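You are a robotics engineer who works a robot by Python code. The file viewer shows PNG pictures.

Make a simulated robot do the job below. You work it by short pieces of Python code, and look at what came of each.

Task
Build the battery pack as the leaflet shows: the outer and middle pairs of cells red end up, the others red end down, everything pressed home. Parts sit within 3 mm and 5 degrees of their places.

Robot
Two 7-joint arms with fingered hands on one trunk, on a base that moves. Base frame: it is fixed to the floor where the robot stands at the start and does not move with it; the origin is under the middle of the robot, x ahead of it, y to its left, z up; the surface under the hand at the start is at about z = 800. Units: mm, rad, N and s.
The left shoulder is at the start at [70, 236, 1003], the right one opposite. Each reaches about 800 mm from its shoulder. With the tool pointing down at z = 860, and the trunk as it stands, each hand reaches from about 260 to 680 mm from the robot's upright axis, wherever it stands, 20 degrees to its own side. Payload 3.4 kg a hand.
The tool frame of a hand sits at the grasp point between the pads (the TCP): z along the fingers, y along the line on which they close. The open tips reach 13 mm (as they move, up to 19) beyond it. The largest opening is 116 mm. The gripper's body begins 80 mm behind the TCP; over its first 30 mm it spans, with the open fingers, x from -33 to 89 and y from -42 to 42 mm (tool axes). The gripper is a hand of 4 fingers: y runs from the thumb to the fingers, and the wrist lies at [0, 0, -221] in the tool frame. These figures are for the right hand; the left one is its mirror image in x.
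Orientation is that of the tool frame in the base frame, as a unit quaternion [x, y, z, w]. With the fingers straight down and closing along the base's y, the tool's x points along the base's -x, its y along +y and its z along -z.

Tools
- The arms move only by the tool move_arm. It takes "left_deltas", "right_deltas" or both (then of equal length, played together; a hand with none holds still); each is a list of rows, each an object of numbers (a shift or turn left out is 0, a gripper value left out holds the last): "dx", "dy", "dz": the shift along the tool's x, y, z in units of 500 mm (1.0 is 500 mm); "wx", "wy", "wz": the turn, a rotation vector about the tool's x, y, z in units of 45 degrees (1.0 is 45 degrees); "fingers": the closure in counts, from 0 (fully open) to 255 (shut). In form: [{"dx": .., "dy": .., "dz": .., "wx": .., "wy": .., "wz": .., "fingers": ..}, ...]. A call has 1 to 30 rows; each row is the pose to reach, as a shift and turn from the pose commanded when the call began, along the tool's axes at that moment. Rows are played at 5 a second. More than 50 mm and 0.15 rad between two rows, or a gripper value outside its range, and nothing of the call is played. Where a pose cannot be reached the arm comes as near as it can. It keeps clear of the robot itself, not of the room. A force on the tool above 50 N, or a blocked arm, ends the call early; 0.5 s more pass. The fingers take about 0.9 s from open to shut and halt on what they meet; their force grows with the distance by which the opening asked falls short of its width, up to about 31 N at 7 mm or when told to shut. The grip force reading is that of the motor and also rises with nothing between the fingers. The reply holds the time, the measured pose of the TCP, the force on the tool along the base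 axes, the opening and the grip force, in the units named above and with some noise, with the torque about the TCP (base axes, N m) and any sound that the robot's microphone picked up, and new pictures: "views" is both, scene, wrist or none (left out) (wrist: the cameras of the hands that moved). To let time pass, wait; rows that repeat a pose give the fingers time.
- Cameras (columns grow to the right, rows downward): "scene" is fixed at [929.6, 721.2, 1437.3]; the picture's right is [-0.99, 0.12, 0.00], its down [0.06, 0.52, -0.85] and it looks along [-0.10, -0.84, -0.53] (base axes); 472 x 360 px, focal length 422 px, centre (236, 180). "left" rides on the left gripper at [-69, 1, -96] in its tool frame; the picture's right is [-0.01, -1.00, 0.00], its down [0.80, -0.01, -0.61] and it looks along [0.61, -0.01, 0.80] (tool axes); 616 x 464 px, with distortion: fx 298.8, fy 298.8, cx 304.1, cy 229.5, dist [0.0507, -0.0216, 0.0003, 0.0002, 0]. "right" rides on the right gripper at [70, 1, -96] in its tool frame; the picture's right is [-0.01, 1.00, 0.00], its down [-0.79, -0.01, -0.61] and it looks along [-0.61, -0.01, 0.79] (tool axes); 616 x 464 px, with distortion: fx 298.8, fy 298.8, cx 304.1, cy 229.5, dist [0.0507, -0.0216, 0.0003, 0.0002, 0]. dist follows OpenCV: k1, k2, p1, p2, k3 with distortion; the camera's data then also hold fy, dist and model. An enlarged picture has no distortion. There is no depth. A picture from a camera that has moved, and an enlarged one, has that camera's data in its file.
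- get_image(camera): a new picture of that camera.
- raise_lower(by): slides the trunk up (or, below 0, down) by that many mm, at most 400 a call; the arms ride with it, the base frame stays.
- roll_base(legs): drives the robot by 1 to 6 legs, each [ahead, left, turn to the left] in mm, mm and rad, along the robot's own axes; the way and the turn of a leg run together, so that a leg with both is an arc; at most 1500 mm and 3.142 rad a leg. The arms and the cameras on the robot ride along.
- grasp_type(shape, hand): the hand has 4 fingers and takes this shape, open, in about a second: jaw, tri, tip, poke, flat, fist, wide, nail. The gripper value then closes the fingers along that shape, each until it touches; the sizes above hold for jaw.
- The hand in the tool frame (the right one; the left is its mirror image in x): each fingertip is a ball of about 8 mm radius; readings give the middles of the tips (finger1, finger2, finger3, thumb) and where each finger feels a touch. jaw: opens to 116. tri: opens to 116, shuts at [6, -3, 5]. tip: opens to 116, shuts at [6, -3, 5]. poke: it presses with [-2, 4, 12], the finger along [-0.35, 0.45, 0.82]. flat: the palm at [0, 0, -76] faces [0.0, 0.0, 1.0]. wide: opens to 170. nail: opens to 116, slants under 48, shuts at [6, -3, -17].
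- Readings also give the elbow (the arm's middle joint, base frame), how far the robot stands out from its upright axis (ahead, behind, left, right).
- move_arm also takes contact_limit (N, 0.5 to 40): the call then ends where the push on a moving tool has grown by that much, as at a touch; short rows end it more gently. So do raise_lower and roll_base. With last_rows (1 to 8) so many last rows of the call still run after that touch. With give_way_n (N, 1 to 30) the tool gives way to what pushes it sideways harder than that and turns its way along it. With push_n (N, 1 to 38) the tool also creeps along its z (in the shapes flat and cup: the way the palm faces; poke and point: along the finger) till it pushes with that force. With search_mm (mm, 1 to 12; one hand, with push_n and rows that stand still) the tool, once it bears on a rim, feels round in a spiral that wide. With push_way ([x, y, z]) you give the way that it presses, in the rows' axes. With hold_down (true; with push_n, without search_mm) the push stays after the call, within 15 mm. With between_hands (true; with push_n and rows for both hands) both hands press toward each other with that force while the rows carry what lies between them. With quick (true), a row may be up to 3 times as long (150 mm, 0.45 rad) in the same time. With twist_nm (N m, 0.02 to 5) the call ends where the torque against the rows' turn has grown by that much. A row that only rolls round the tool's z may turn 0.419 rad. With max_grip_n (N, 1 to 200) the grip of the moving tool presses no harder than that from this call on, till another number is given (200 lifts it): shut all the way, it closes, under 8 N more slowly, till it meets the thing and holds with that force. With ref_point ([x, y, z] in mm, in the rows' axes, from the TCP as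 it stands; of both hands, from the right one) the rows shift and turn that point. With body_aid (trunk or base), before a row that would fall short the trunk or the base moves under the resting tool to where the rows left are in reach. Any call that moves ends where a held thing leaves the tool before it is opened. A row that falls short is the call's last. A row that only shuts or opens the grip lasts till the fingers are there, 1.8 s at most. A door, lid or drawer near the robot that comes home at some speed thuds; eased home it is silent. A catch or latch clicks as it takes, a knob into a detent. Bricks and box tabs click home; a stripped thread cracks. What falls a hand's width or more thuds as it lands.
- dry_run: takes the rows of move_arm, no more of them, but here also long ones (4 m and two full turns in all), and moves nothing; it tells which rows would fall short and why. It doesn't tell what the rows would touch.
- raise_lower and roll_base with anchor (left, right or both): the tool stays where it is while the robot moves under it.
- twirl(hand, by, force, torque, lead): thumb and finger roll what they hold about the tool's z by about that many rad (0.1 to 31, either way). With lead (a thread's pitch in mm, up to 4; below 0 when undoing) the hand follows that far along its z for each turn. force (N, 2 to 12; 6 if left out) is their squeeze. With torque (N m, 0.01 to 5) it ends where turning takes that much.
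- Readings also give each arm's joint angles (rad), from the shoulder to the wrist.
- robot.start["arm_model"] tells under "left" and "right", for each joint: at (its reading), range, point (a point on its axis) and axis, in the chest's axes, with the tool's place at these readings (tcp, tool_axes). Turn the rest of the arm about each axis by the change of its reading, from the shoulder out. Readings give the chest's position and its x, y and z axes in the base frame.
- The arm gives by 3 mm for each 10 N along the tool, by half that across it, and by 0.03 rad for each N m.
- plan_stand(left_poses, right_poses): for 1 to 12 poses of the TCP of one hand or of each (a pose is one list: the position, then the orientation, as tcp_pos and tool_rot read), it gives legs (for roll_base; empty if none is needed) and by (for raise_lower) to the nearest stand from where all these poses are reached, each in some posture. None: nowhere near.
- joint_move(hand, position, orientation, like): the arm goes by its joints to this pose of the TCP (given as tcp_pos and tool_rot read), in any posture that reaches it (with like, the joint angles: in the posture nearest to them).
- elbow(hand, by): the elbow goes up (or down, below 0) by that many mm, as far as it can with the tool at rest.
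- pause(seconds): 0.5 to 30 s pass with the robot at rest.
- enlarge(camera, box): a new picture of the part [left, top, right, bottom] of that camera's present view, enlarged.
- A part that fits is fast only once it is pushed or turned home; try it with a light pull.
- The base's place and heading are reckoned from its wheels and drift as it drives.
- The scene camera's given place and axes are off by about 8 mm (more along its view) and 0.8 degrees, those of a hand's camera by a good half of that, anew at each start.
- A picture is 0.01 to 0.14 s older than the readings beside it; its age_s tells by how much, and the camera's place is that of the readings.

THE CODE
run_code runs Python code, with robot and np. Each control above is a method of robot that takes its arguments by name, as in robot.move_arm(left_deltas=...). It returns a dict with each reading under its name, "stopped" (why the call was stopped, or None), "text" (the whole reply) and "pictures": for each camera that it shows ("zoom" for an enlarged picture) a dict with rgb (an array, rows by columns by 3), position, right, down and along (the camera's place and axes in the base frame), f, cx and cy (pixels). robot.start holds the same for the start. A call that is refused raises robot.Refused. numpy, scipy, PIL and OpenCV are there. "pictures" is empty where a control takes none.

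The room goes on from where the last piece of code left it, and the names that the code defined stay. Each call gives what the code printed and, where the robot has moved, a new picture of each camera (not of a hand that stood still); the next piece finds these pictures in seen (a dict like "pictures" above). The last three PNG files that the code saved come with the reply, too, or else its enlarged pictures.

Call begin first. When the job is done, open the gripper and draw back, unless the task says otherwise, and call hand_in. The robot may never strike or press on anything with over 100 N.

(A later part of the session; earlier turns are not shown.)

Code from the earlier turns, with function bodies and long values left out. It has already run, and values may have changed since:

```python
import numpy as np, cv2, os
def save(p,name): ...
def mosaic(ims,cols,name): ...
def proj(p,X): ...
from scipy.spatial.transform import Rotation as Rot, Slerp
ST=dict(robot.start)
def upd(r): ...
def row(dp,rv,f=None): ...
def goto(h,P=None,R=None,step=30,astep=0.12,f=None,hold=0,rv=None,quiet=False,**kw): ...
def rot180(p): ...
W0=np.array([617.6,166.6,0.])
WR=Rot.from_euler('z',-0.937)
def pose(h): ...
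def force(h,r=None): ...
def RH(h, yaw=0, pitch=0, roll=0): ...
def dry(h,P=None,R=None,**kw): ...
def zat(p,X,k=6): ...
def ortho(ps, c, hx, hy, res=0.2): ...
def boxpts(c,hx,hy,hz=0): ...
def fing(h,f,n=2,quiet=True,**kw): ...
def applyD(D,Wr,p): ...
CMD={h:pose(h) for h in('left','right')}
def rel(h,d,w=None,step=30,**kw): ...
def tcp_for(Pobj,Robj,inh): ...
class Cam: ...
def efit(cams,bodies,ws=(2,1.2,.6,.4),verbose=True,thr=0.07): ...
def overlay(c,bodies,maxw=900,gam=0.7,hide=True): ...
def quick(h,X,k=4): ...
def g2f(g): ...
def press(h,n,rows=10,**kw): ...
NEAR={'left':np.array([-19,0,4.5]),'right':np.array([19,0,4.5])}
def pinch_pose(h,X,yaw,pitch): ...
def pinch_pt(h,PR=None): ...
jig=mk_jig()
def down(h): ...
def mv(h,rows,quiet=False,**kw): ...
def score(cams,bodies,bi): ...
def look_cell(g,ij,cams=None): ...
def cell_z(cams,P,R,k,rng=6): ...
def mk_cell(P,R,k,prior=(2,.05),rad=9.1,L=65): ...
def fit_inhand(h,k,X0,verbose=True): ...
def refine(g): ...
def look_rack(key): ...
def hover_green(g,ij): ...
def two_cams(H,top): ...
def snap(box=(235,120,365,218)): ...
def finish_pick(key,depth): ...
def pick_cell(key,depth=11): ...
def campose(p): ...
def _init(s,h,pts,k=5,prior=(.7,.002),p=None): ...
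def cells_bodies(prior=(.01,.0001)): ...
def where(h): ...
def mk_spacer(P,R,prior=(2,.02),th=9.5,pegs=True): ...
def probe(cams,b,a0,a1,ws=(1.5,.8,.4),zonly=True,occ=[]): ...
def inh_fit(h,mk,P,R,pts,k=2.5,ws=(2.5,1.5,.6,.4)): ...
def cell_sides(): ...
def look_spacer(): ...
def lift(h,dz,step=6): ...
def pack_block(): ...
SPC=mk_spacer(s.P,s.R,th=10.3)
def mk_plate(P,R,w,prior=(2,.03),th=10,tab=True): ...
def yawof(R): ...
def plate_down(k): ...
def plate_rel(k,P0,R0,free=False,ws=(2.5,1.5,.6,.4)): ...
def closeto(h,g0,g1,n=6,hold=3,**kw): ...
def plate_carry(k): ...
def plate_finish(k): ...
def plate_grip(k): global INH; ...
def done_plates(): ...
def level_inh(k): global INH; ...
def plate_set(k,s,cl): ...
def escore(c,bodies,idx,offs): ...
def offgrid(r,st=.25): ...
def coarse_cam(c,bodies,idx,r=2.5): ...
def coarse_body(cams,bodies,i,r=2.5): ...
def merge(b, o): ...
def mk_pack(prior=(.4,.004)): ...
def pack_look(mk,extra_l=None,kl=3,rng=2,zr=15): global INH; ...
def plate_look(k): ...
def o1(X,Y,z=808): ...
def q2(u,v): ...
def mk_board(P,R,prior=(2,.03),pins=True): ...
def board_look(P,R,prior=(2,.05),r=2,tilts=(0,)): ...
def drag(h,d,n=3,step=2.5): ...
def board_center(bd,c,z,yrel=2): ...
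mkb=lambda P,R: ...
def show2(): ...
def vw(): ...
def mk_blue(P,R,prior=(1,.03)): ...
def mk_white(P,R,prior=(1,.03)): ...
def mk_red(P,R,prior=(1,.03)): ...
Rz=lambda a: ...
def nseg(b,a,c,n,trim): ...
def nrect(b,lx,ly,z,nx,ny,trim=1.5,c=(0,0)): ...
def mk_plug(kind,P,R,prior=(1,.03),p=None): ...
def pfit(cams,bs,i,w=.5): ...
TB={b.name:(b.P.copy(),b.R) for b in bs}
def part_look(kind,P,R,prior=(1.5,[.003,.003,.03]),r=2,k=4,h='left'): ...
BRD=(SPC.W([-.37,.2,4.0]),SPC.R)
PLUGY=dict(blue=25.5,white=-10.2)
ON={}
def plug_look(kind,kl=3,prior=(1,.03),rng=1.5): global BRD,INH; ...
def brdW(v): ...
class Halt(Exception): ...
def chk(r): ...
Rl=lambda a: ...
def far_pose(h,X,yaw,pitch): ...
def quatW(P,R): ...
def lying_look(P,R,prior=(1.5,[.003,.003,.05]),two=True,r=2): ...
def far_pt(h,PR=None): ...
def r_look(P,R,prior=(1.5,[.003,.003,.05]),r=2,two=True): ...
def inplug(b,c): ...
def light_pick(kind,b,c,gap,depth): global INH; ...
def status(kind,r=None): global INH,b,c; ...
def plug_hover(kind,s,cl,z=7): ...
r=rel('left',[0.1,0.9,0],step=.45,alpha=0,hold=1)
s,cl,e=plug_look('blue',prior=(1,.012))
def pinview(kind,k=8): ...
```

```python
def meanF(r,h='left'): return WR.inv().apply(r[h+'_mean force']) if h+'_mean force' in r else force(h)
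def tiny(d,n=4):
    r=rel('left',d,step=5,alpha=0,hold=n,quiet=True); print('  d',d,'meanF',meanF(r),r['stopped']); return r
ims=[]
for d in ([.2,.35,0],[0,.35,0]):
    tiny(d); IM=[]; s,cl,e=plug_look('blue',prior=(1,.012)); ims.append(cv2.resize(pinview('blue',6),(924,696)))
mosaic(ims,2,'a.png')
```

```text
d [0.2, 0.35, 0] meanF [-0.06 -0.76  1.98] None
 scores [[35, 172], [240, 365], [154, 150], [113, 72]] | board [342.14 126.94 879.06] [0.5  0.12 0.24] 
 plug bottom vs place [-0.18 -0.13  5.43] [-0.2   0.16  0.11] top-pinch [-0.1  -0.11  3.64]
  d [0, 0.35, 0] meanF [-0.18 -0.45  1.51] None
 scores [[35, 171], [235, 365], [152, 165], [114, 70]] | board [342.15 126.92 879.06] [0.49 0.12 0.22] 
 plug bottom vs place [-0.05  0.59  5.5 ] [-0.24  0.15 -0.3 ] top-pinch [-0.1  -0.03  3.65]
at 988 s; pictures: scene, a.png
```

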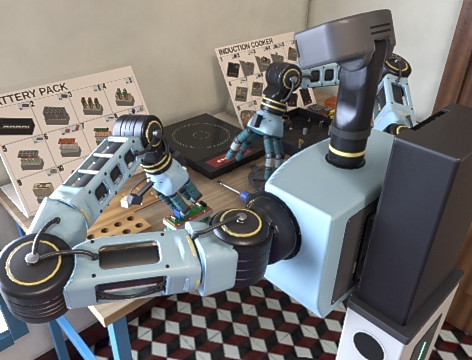

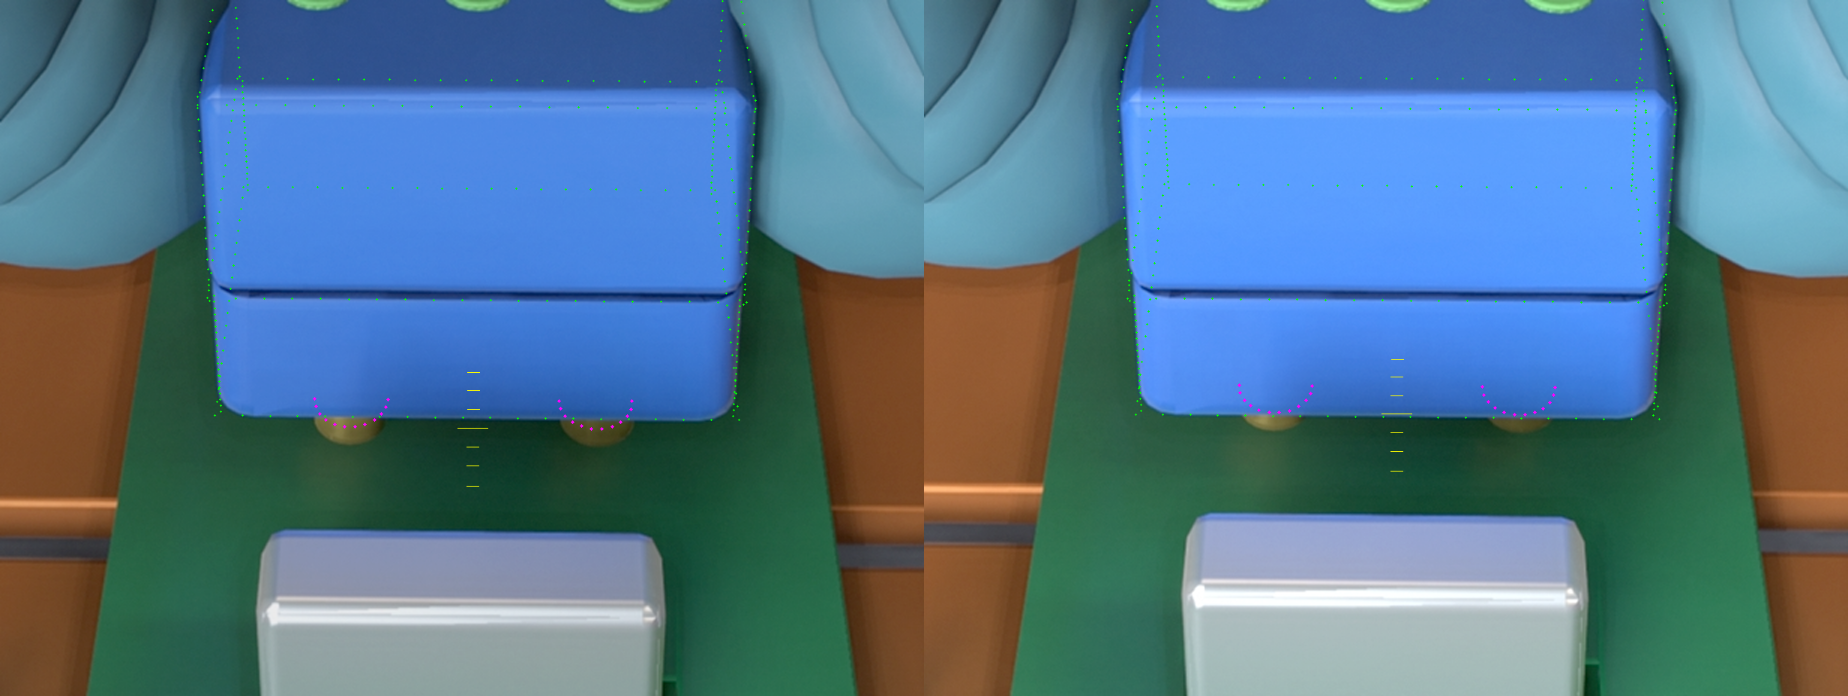

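```python
def feel(path,n=2,h='left'):
    R=CMD[h][1]; rows=[row(R.inv().apply([x,y,0]),[0,0,0]) for x,y in path]
    z0=pose(h)[0][2]; r=mv(h,rows,push_n=n,push_way=down(h)); print('  dz',pose(h)[0][2]-z0,r.get(h+'_touch')); return r
path=[(0.05,y) for y in np.linspace(.15,.9,5)]+[(0.05,y) for y in np.linspace(.7,-1.3,11)]+[(0.4,y) for y in np.linspace(-1.3,.8,11)]+[(.25,.5),(.1,.2),(.05,0)]
r=feel(path)
IM=[]; s,cl,e=plug_look('blue',prior=(1,.02),rng=3); show2(); save(pinview('blue',6),'b.png')
```

```text
L t 994.2 p [342.5 137.5 903.2] ypr [-89.38  25.39   0.54] F [ 0.1 -0.3  1.6] gap 17.8 gf 4.8 
     > heard: snap
  dz -5.699999999999932 [[-19.0, 9.2, 4.0], None, None, [-17.8, -11.4, 4.0]]
 scores [[30, 176], [263, 321], [152, 135], [90, 60]] | board [342.77 126.81 879.04] [0.39 0.13 0.18] 
 plug bottom vs place [-0.04  0.95  0.3 ] [-0.36  0.08  1.86] top-pinch [-0.1  -0.94  3.37]
at 994 s; pictures: scene, left, a.png, b.png
```

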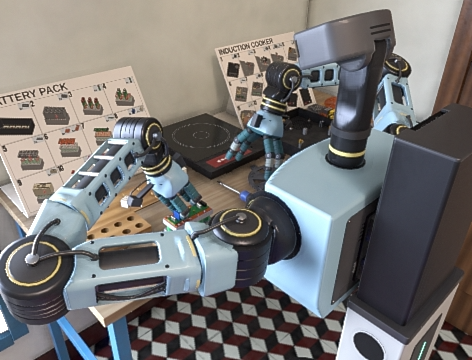

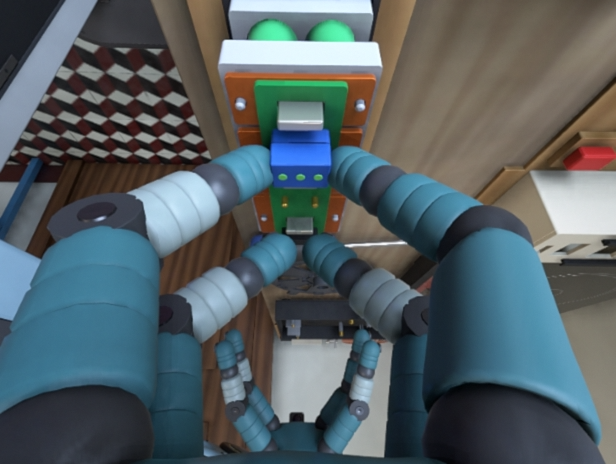

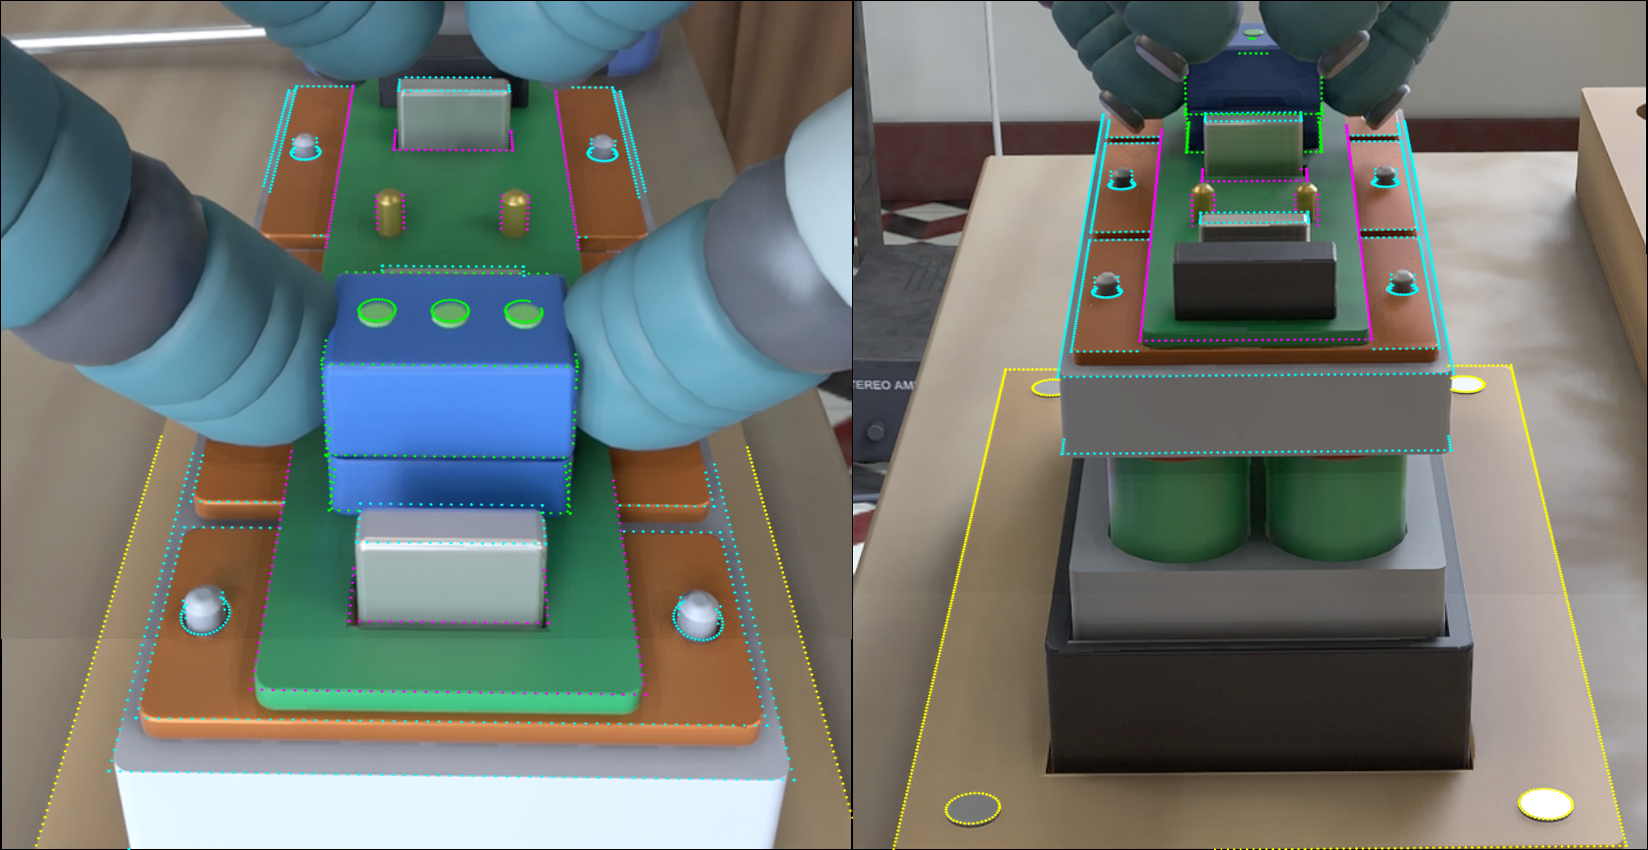

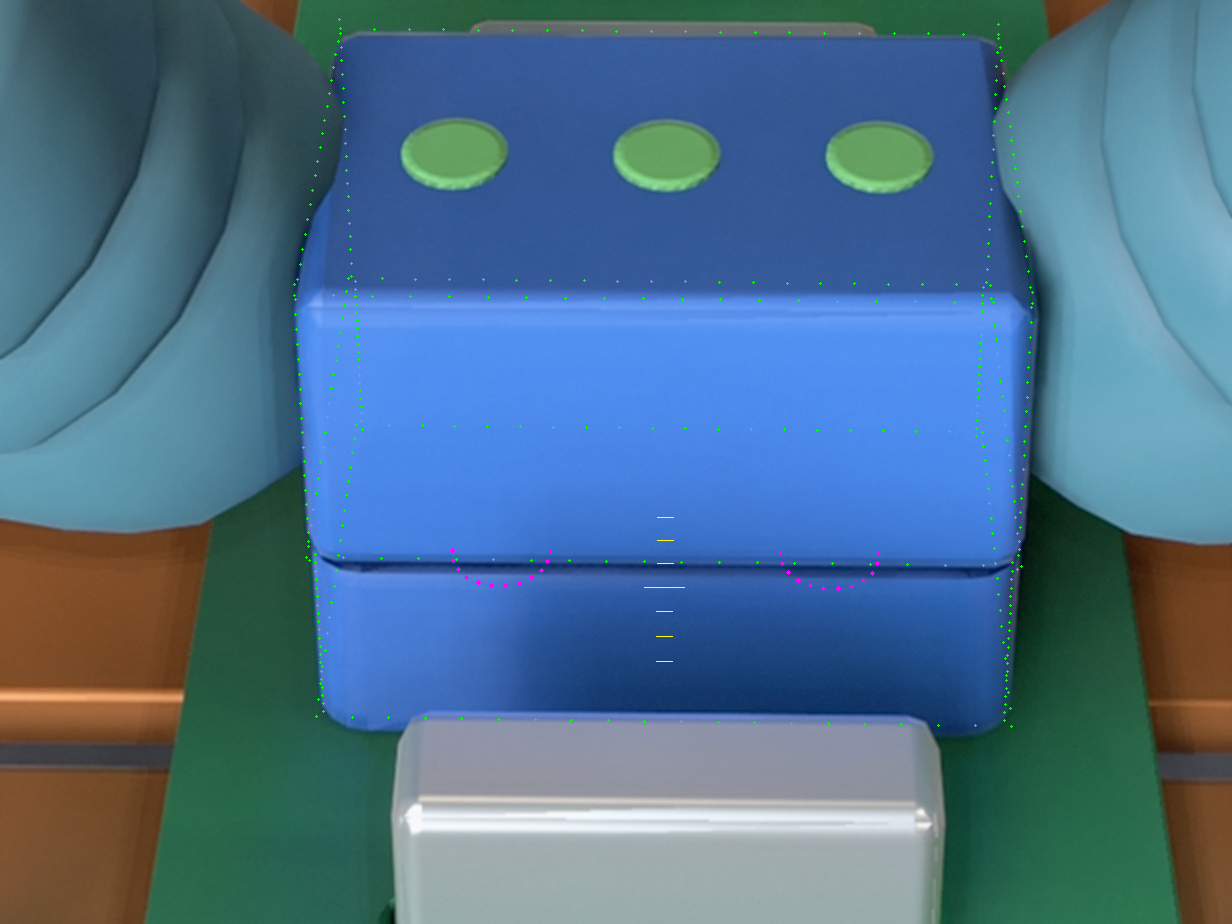

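```python
ON['blue']=(brdW([0,26.4,15.3]),BRD[1]); PLUGY['blue']=26.4
fing('left',g2f(32),n=3,quiet=False); lift('left',20,step=4); fing('left',g2f(0),n=3,max_grip_n=3)
r=rel('left',[0,0,-10],step=.8,contact_limit=2.5,alpha=0); print(r.get('left_touch'))
r=press('left',14,8,push_way=down('left'))
ims=[quick('right',ON['blue'][0],6),quick('left',ON['blue'][0],3)]
lift('left',30,step=6); fing('left',g2f(60),n=3)
save(np.hstack(ims),'b.png')
def pack_state(extra=None):
    global BRD
    pts=boxpts(SPC.P+[0,0,8],26,53,14)
    cl=Cam('left',[pts],3); cr=Cam('right',np.r_[pts,boxpts([343,60,822],46,8)],6)
    pk=mk_pack(); blk=pack_block(); bd=mk_board(*BRD,prior=(.4,.003)); on=[mk_plug(k,*ON[k],prior=(.5,.01)) for k in ON]
    bs=[jig,pk,bd,blk]+on
    for c in(cl,cr): coarse_cam(c,bs,[0,1,2])
    efit([cl,cr],bs,ws=(.8,.6,.4),verbose=False); SPC.P,SPC.R=pk.P.copy(),pk.R; BRD=(bd.P.copy(),bd.R)
    print('scores',[score([cl,cr],bs,i) for i in range(len(bs))],'pack',pk.P,pk.R.as_euler('ZYX',degrees=True),'board in pack',pk.R.inv().apply(bd.P-pk.P))
    for o in on: ON[o.name]=(o.P.copy(),o.R); print(o.name,'in board',bd.R.inv().apply(o.P-bd.P),(bd.R.inv()*o.R).as_euler('ZYX',degrees=True))
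    IM[:]=[overlay(cl,bs,1000),overlay(cr,bs,1000)]; show2(); return cl,cr
goto('left',[342,100,925],RH('left',-90,5),quiet=True)
cl,cr=pack_state()
```

```text
L t 995.6 p [342.2 137.5 902.7] ypr [-89.28  25.53   0.59] F [-0.6  0.7  0. ] gap 32.8 gf 0.1 
   L t 997.2 p [342.9 136.3 921. ] ypr [-89.38  25.39   0.54] F [-0.5 -0.1 -0.4] gap 33.2 gf 0.0 
   L t 1001.5 p [342.9 137.4 919.8] ypr [-89.3   25.31   0.67] F [-0.2  0.3  1.8] gap 0.1 gf 2.7 STOP: stopped in row 8 (left hand): the force on the tool changed by as much
None
   L t 1003.6 p [341.1 137.9 917.5] ypr [-89.2   25.09   0.72] F [-1.9 -0.1 13.3] gap 0.1 gf 3.2 
   touch [[-21.6, 6.0, 10.7], None, None, [-20.9, -1.9, 9.0]]
   L t 1005.0 p [343.2 137.6 942.5] ypr [-89.15  25.27   0.53] F [-0.3  0.1  0. ] gap 0.1 gf 3.3 
scores [[103, 176], [289, 372], [149, 154], [0, 0], [110, 128]] pack [342.55 127.59 875.37] [0.3  0.   0.02] board in pack [ 0.09 -0.64  3.4 ]
blue in board [-0.02 26.51 15.58] [ 0.09 -0.18  0.28]
at 1007 s; pictures: scene, left, b.png, a.png
```

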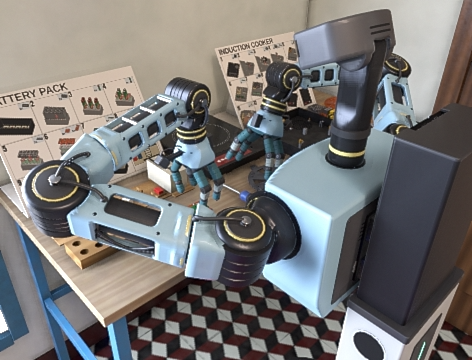

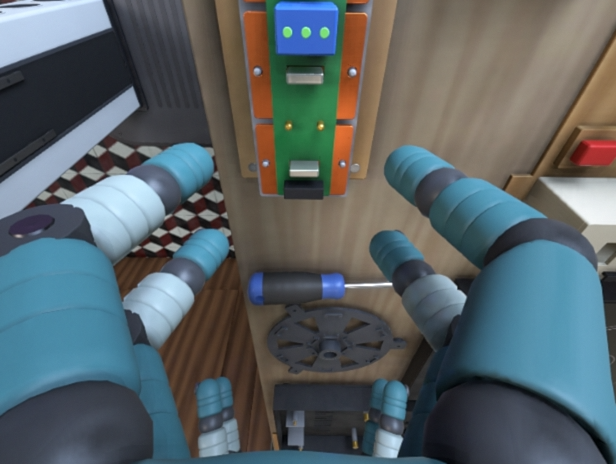

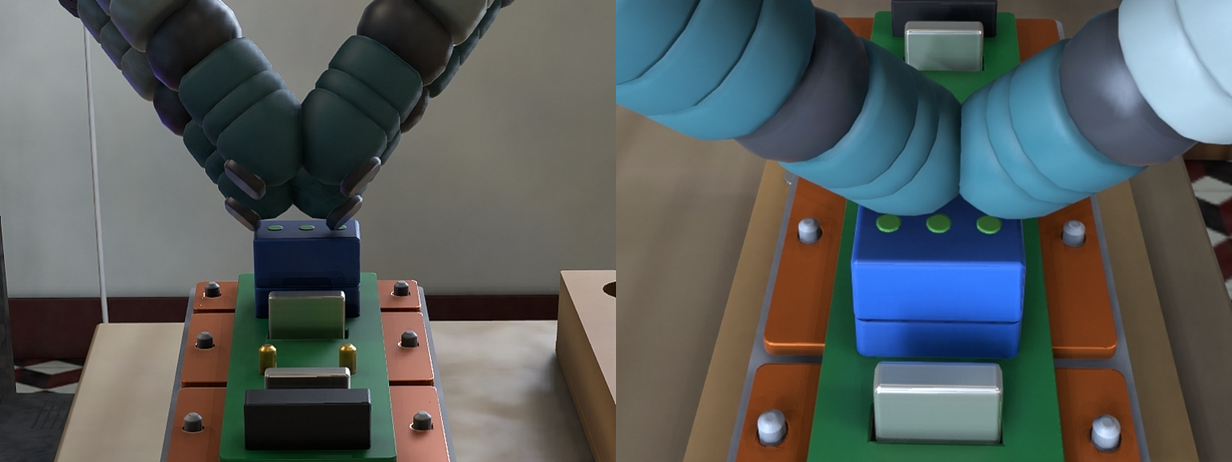

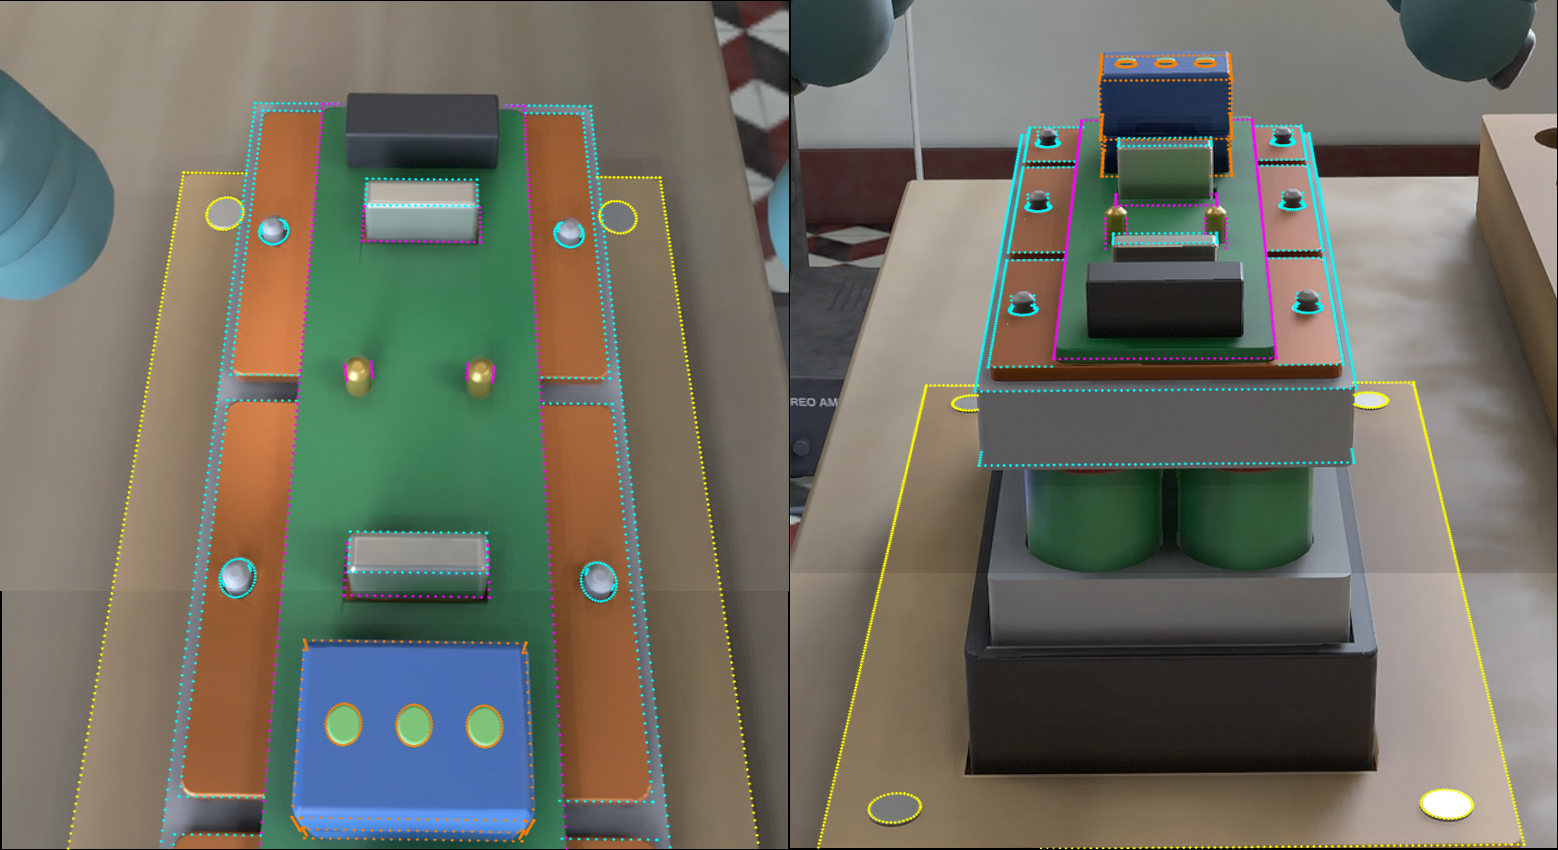

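```python
q=applyD(cl.D,cl.Wr,zat(cl.p,brdW([0,-9.5,3]),8)); 
o1_=ortho(q,brdW([0,-9.5,5.6]),12,8,0.03); o2_=ortho(q,brdW([0,-9.5,0.3]),12,8,0.03)
for o in(o1_,o2_):
    H,W=o.shape[:2]
    for k in range(-3,4): cv2.line(o,(int(W/2+k/0.03),H//2-20),(int(W/2+k/0.03),H//2+20),(255,255,0),1)
    for x in(-7,7): cv2.circle(o,(W//2,int(H/2+x/0.03)),50,(255,0,255),1)
save(np.hstack([o1_,o2_]),'a.png')
Pw,Rw=TB['white']
for yw in(27,-153):
    P,R=pinch_pose('left',Pw+[0,0,-7],yw,20); q_=(WR*R).as_quat(); print(yw,robot.plan_stand(left_poses=[[float(v) for v in np.r_[WR.apply(P)+W0,q_]]])['text'][:100].replace('\n',' '))
goto('right',[380,-110,945],RH('right',90,25),quiet=True)
goto('left',[450,150,930],RH('left',-45,15),quiet=True)
print(dry('left',*pinch_pose('left',Pw+[0,0,50],27,20))[:4])
```

```text
27 legs: [] by: 0.0
-153 legs: [[75.0, 0.0, 0.0]] by: 0.0
['every row is in reach', 'left fingertips at the last pose, as now bent (base frame): [[1059.0, -225.0, 872.0], [1091.0, -241.0, 885.0], [1125.0, -173.0, 885.0], [1094.0, -157.0, 872.0]]']
at 1011 s; pictures: scene, right, left, a.png
```

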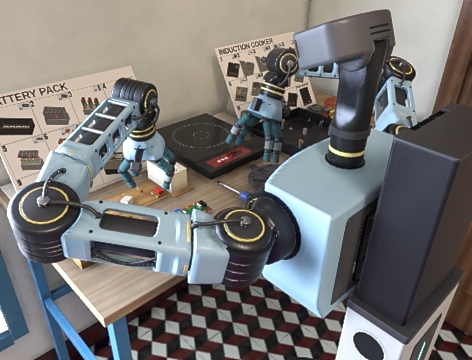

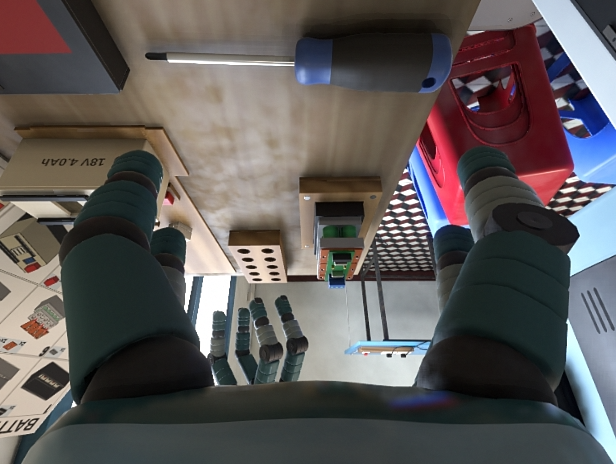

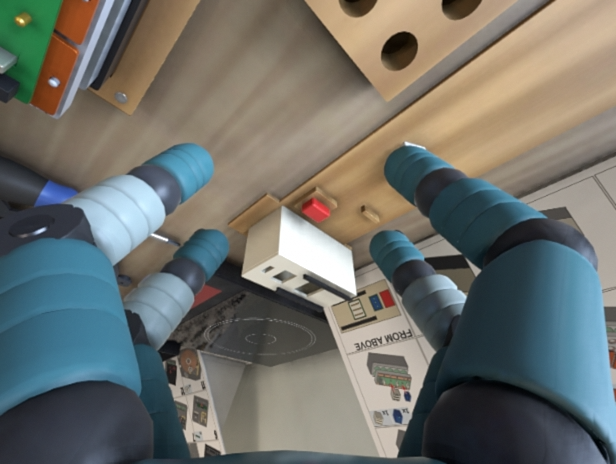

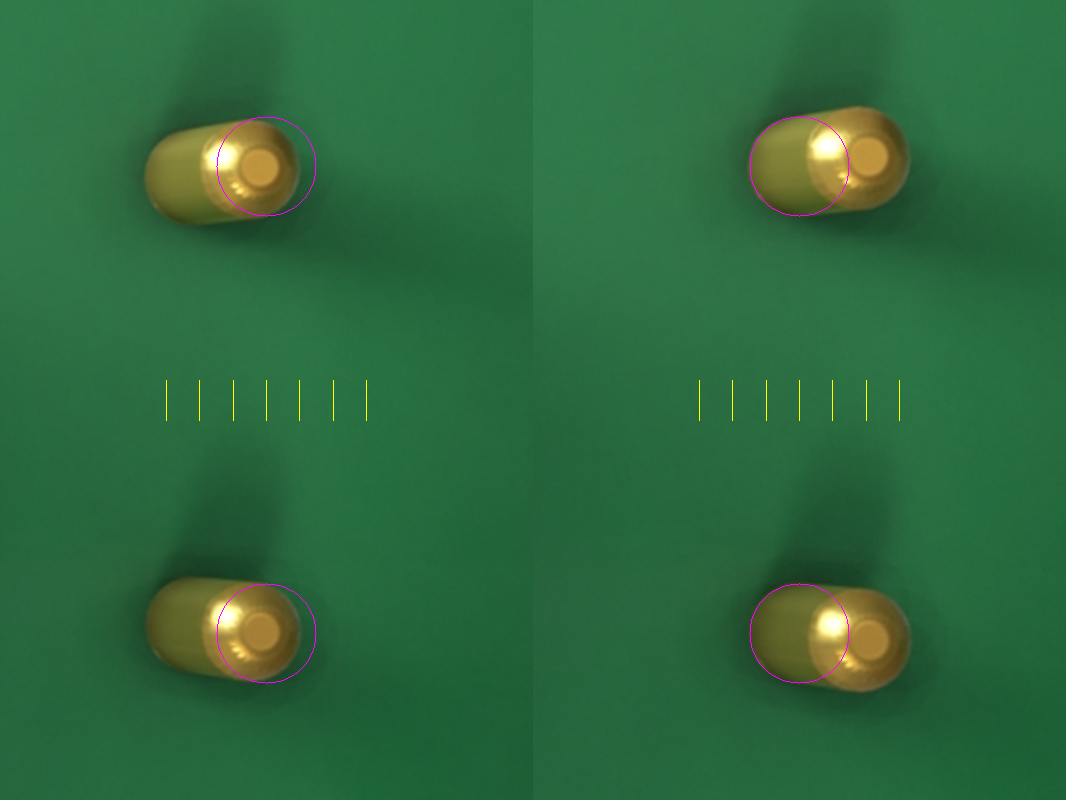

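```python
PLUGY['white']=-9.4
fing('left',g2f(39),n=3,max_grip_n=5)
goto('left',*pinch_pose('left',Pw+[0,0,70],0,20),quiet=True)
chk(goto('left',*pinch_pose('left',Pw+[0,0,50],27,20),quiet=True))
chk(goto('left',*pinch_pose('left',Pw+[0,0,20],27,20),step=8)); print(ST['left_joint angles'])
IM=[]; b,c=part_look('white',Pw,Rw); save(IM[0],'a.png')
```

```text
L t 1016.9 p [574.2 166.5 852.7] ypr [26.88 20.2   0.2 ] F [0.4 0.9 0.5] gap 37.9 gf 0.0 
[1.653, 0.602, -1.55, 1.593, -1.855, 1.597, 3.018]
  white [559.9  158.19 822.1 ] [117.24  -0.28  -0.01] score [216] | top-pinch [  1.53   0.16 -20.05]
at 1017 s; pictures: scene, left, a.png
```

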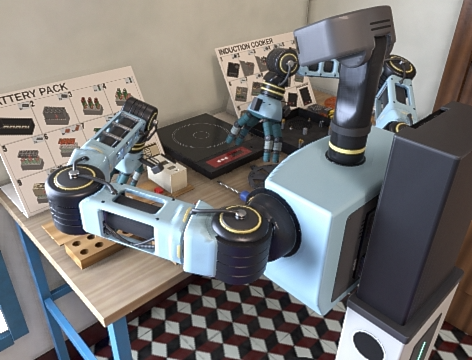

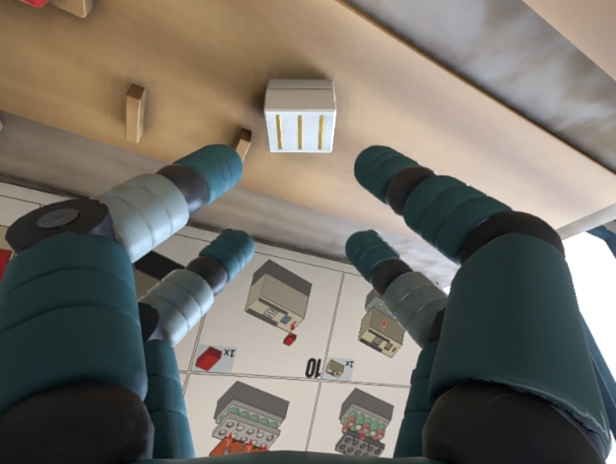

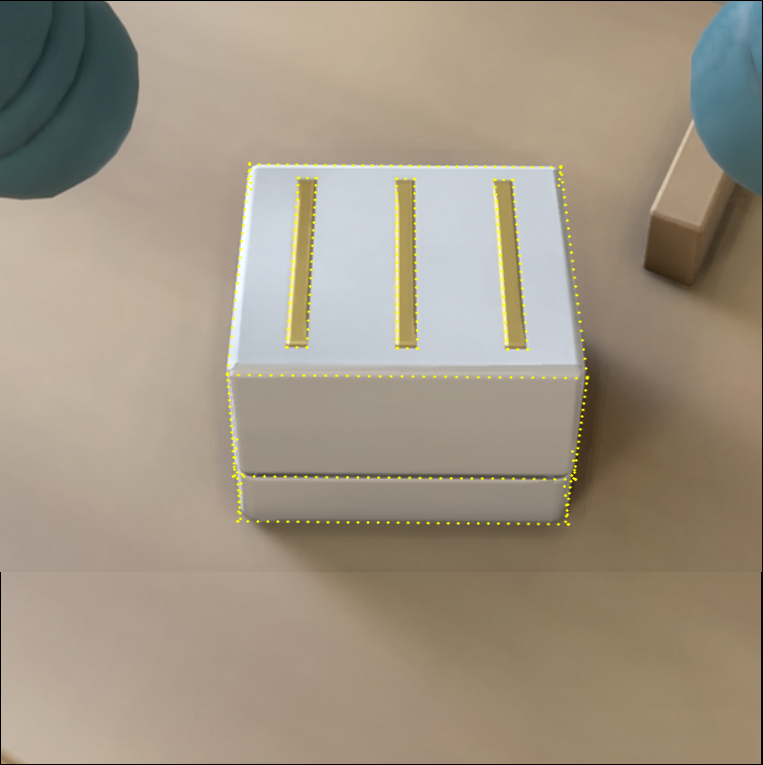

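```python
b,c=light_pick('white',b,c,21,5.5)
```

```text
white [559.43 157.81 820.83] [117.27  -0.28  -0.1 ] score [240] | top-pinch [-0.27  0.41 -2.28]
   L t 1021.0 p [576.9 165.  827.9] ypr [26.88 20.2   0.2 ] F [ 0.1 -0.5 -0.1] gap 37.9 gf 0.0 
None
   L t 1023.2 p [576.9 165.  827.7] ypr [26.88 20.2   0.2 ] F [ 0.7 -0.2  0.6] gap 22.2 gf 5.7 
[[-18.5, 12.9, 5.1], None, None, [-17.9, -13.7, 4.3]] [[-19.1, 19.3, 5.3], [19.4, 12.3, 2.2], [18.7, -12.6, 2.1], [-17.5, -19.5, 4.0]]
  white [560.14 157.18 820.43] [117.09  -0.41  -0.86] score [217] | top-pinch [-0.05 -0.65  5.97]
[ 0.52 -0.25 -5.98]
  white [561.46 158.48 824.43] [117.12  -0.46  -0.26] score [226] | top-pinch [-0.26 -0.76  6.08]
    [ 0.51 -0.55 -6.09] 4.7 [[-19.2, 12.9, 5.1], None, None, [-18.3, -12.8, 4.6]]
  white [561.36 158.45 824.57] [117.16  -0.47  -0.31] score [219] | top-pinch [-0.36 -0.81  6.21]
    [ 0.51 -0.66 -6.22] 4.9 [[-18.7, 12.8, 3.9], None, None, [-18.2, -13.0, 3.9]]
  white [561.35 158.44 824.59] [117.19  -0.53  -0.33] score [223] | top-pinch [-0.37 -0.82  6.22]
    [ 0.5  -0.67 -6.23] 4.9 [[-18.7, 12.8, 3.9], None, None, [-18.2, -13.0, 3.9]]
at 1030 s; pictures: scene, left, a.png
```

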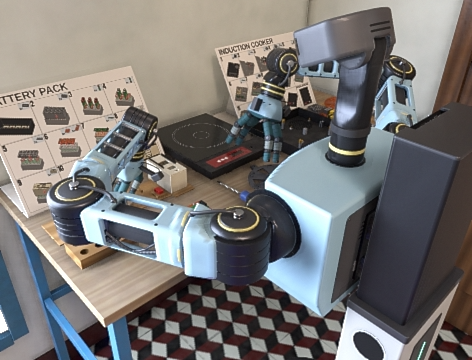

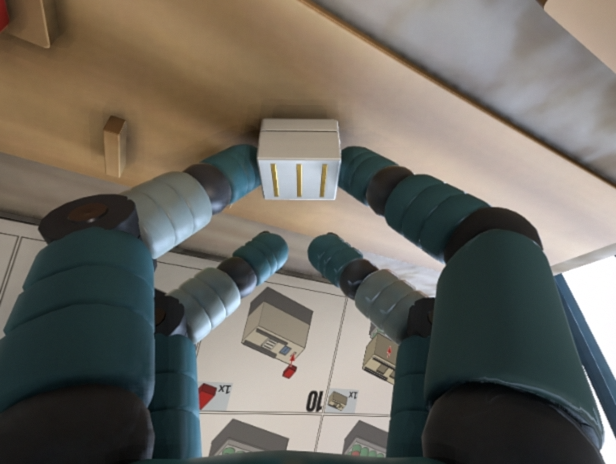

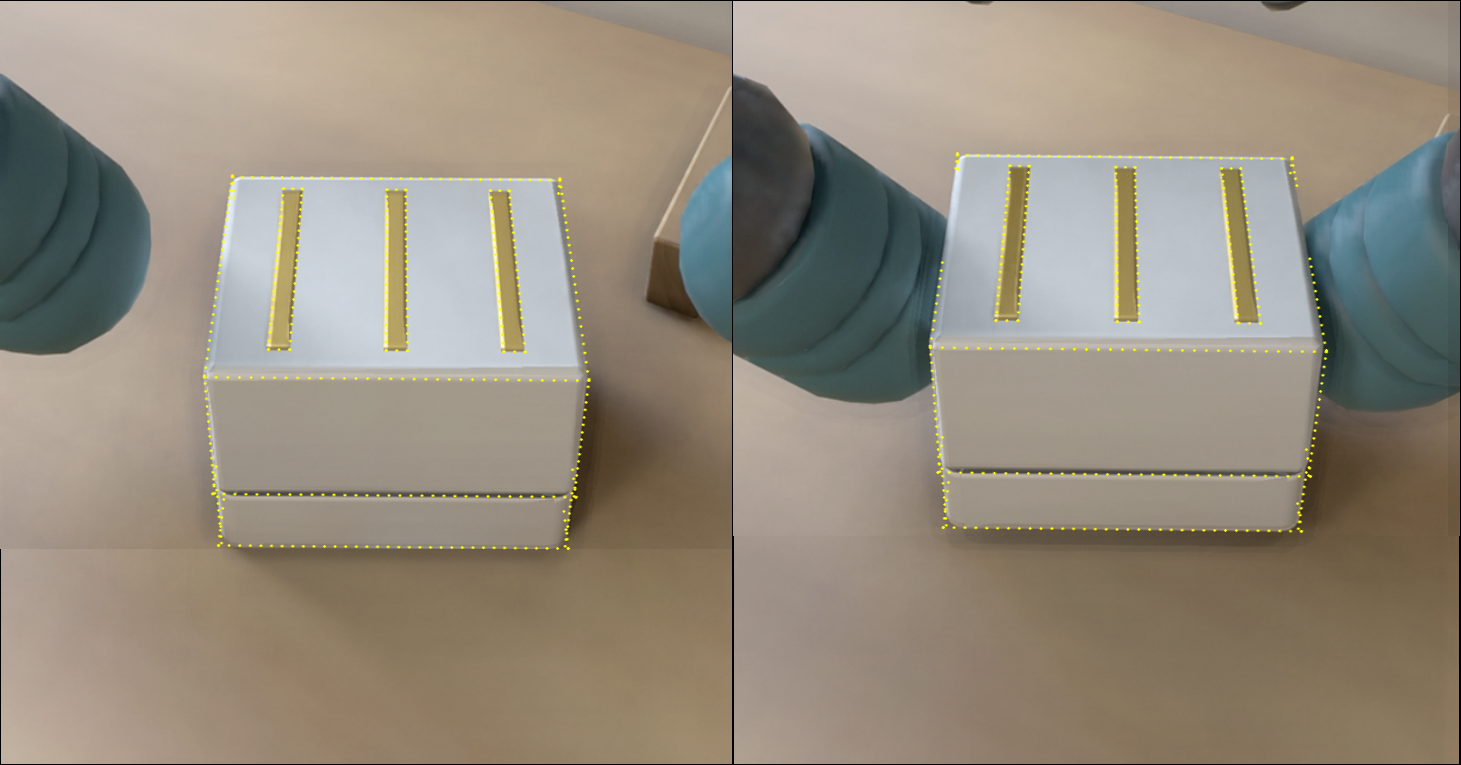

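```python
del TB['white']
chk(rel('left',[0,0,10],step=3,quiet=True)); X=pinch_pt('left')
for yw in(-2,-32,-61,-89.6):
    chk(goto('left',*pinch_pose('left',X,yw,20),astep=.09,quiet=True))
status('white'); upd(robot.pause(seconds=3)); status('white'); save(IM[0],'a.png')
```

```text
white [560.65 159.01 834.18] [0.67 0.19 2.59] score [223] | top-pinch [-0.47  0.02  6.05]
   t 1037.2 [ 0.49 -0.29 -6.04] [ -89.99   -0.18 -157.42] 4.7 [[-19.1, 19.3, 5.3], [19.4, 12.3, 2.2], [18.8, -11.2, 1.6], [-17.5, -19.5, 4.0]]
  white [560.42 159.34 833.97] [0.19 0.34 2.95] score [222] | top-pinch [-0.45 -0.12  5.9 ]
   t 1040.2 [ 0.49 -0.19 -5.9 ] [ -89.96   -0.27 -157.1 ] 5.0 [[-19.1, 19.3, 5.3], [19.4, 12.3, 2.2], [18.8, -11.2, 1.6], [-17.5, -19.5, 4.0]]
at 1040 s; pictures: scene, left, a.png
```

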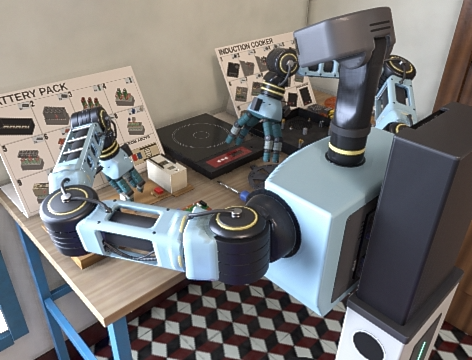

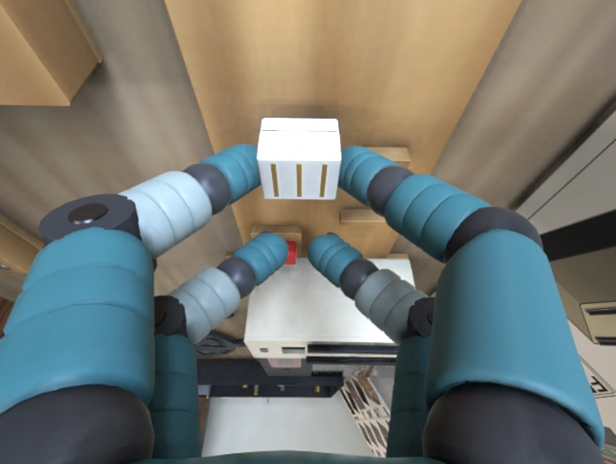

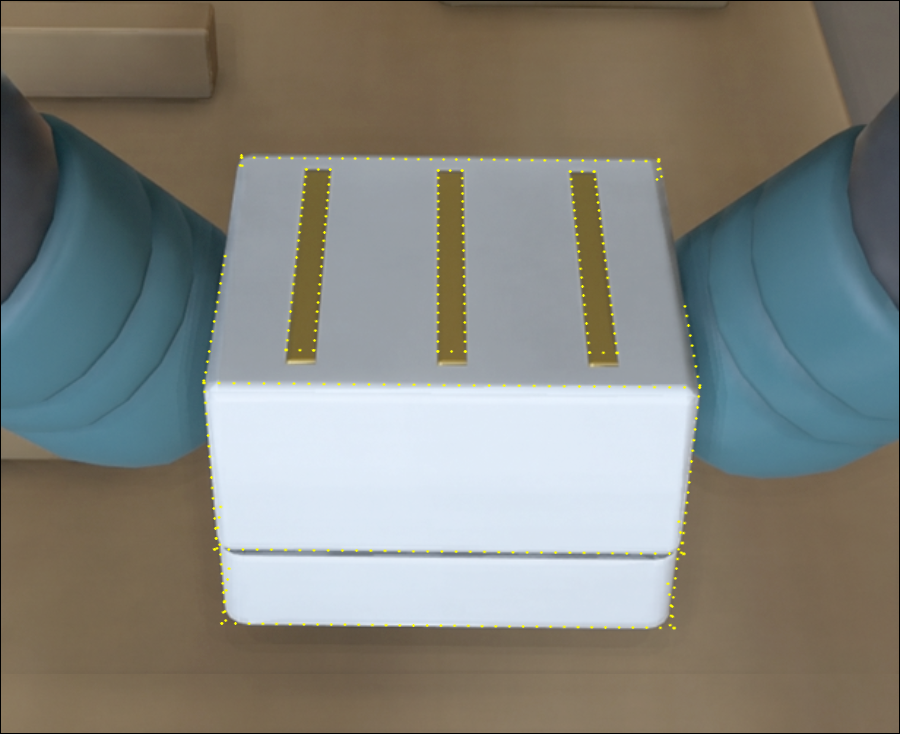

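```python
Rin=Rot.from_euler('ZYX',[-89.97,-.2,-159.9],degrees=True); INH=(NEAR['left']-Rin.apply([.5,-.67,-6.23]),Rin)
chk(rel('left',[0,0,14],step=5,quiet=True))
chk(goto('left',*pinch_pose('left',[455,135,845],-89.6,20),step=10,quiet=True))
chk(rel('left',[0,0,75],step=8,quiet=True))
Pt,Rt=tcp_for(brdW([0,-9.4,18.6+19]),Rz(yawof(BRD[1])),INH); print(Pt,CMD['left'][0])
chk(goto('left',[Pt[0],Pt[1],CMD['left'][0][2]],Rt,step=10,quiet=True))
goto('right',[343,-75,925],RH('right',90,24),quiet=True)
chk(goto('left',Pt-[0,0,6],step=3,contact_limit=2.5)); print(ST['left_touch'])
IM=[]; s,cl,e=plug_look('white',prior=(1,[.006,.02,.02])); show2()
```

```text
[343.27 100.46 920.86] [455.37 118.69 930.59]
   L t 1051.8 p [342.4 100.8 914.3] ypr [-90.15  20.07   0.23] F [ 0.5  0.8 -0.7] gap 22.0 gf 5.1 
[[-19.2, 13.5, 5.2], None, None, [-18.0, -13.5, 4.1]]
 scores [[65, 178], [152, 293], [55, 127], [230, 91]] | board [342.62 126.53 878.48] [0.09 0.15 0.46] 
 plug bottom vs place [-0.3   1.83 13.48] [-0.13 -0.63 -0.16] top-pinch [-0.51  0.57  6.1 ]
at 1052 s; pictures: scene, right, left, a.png
```

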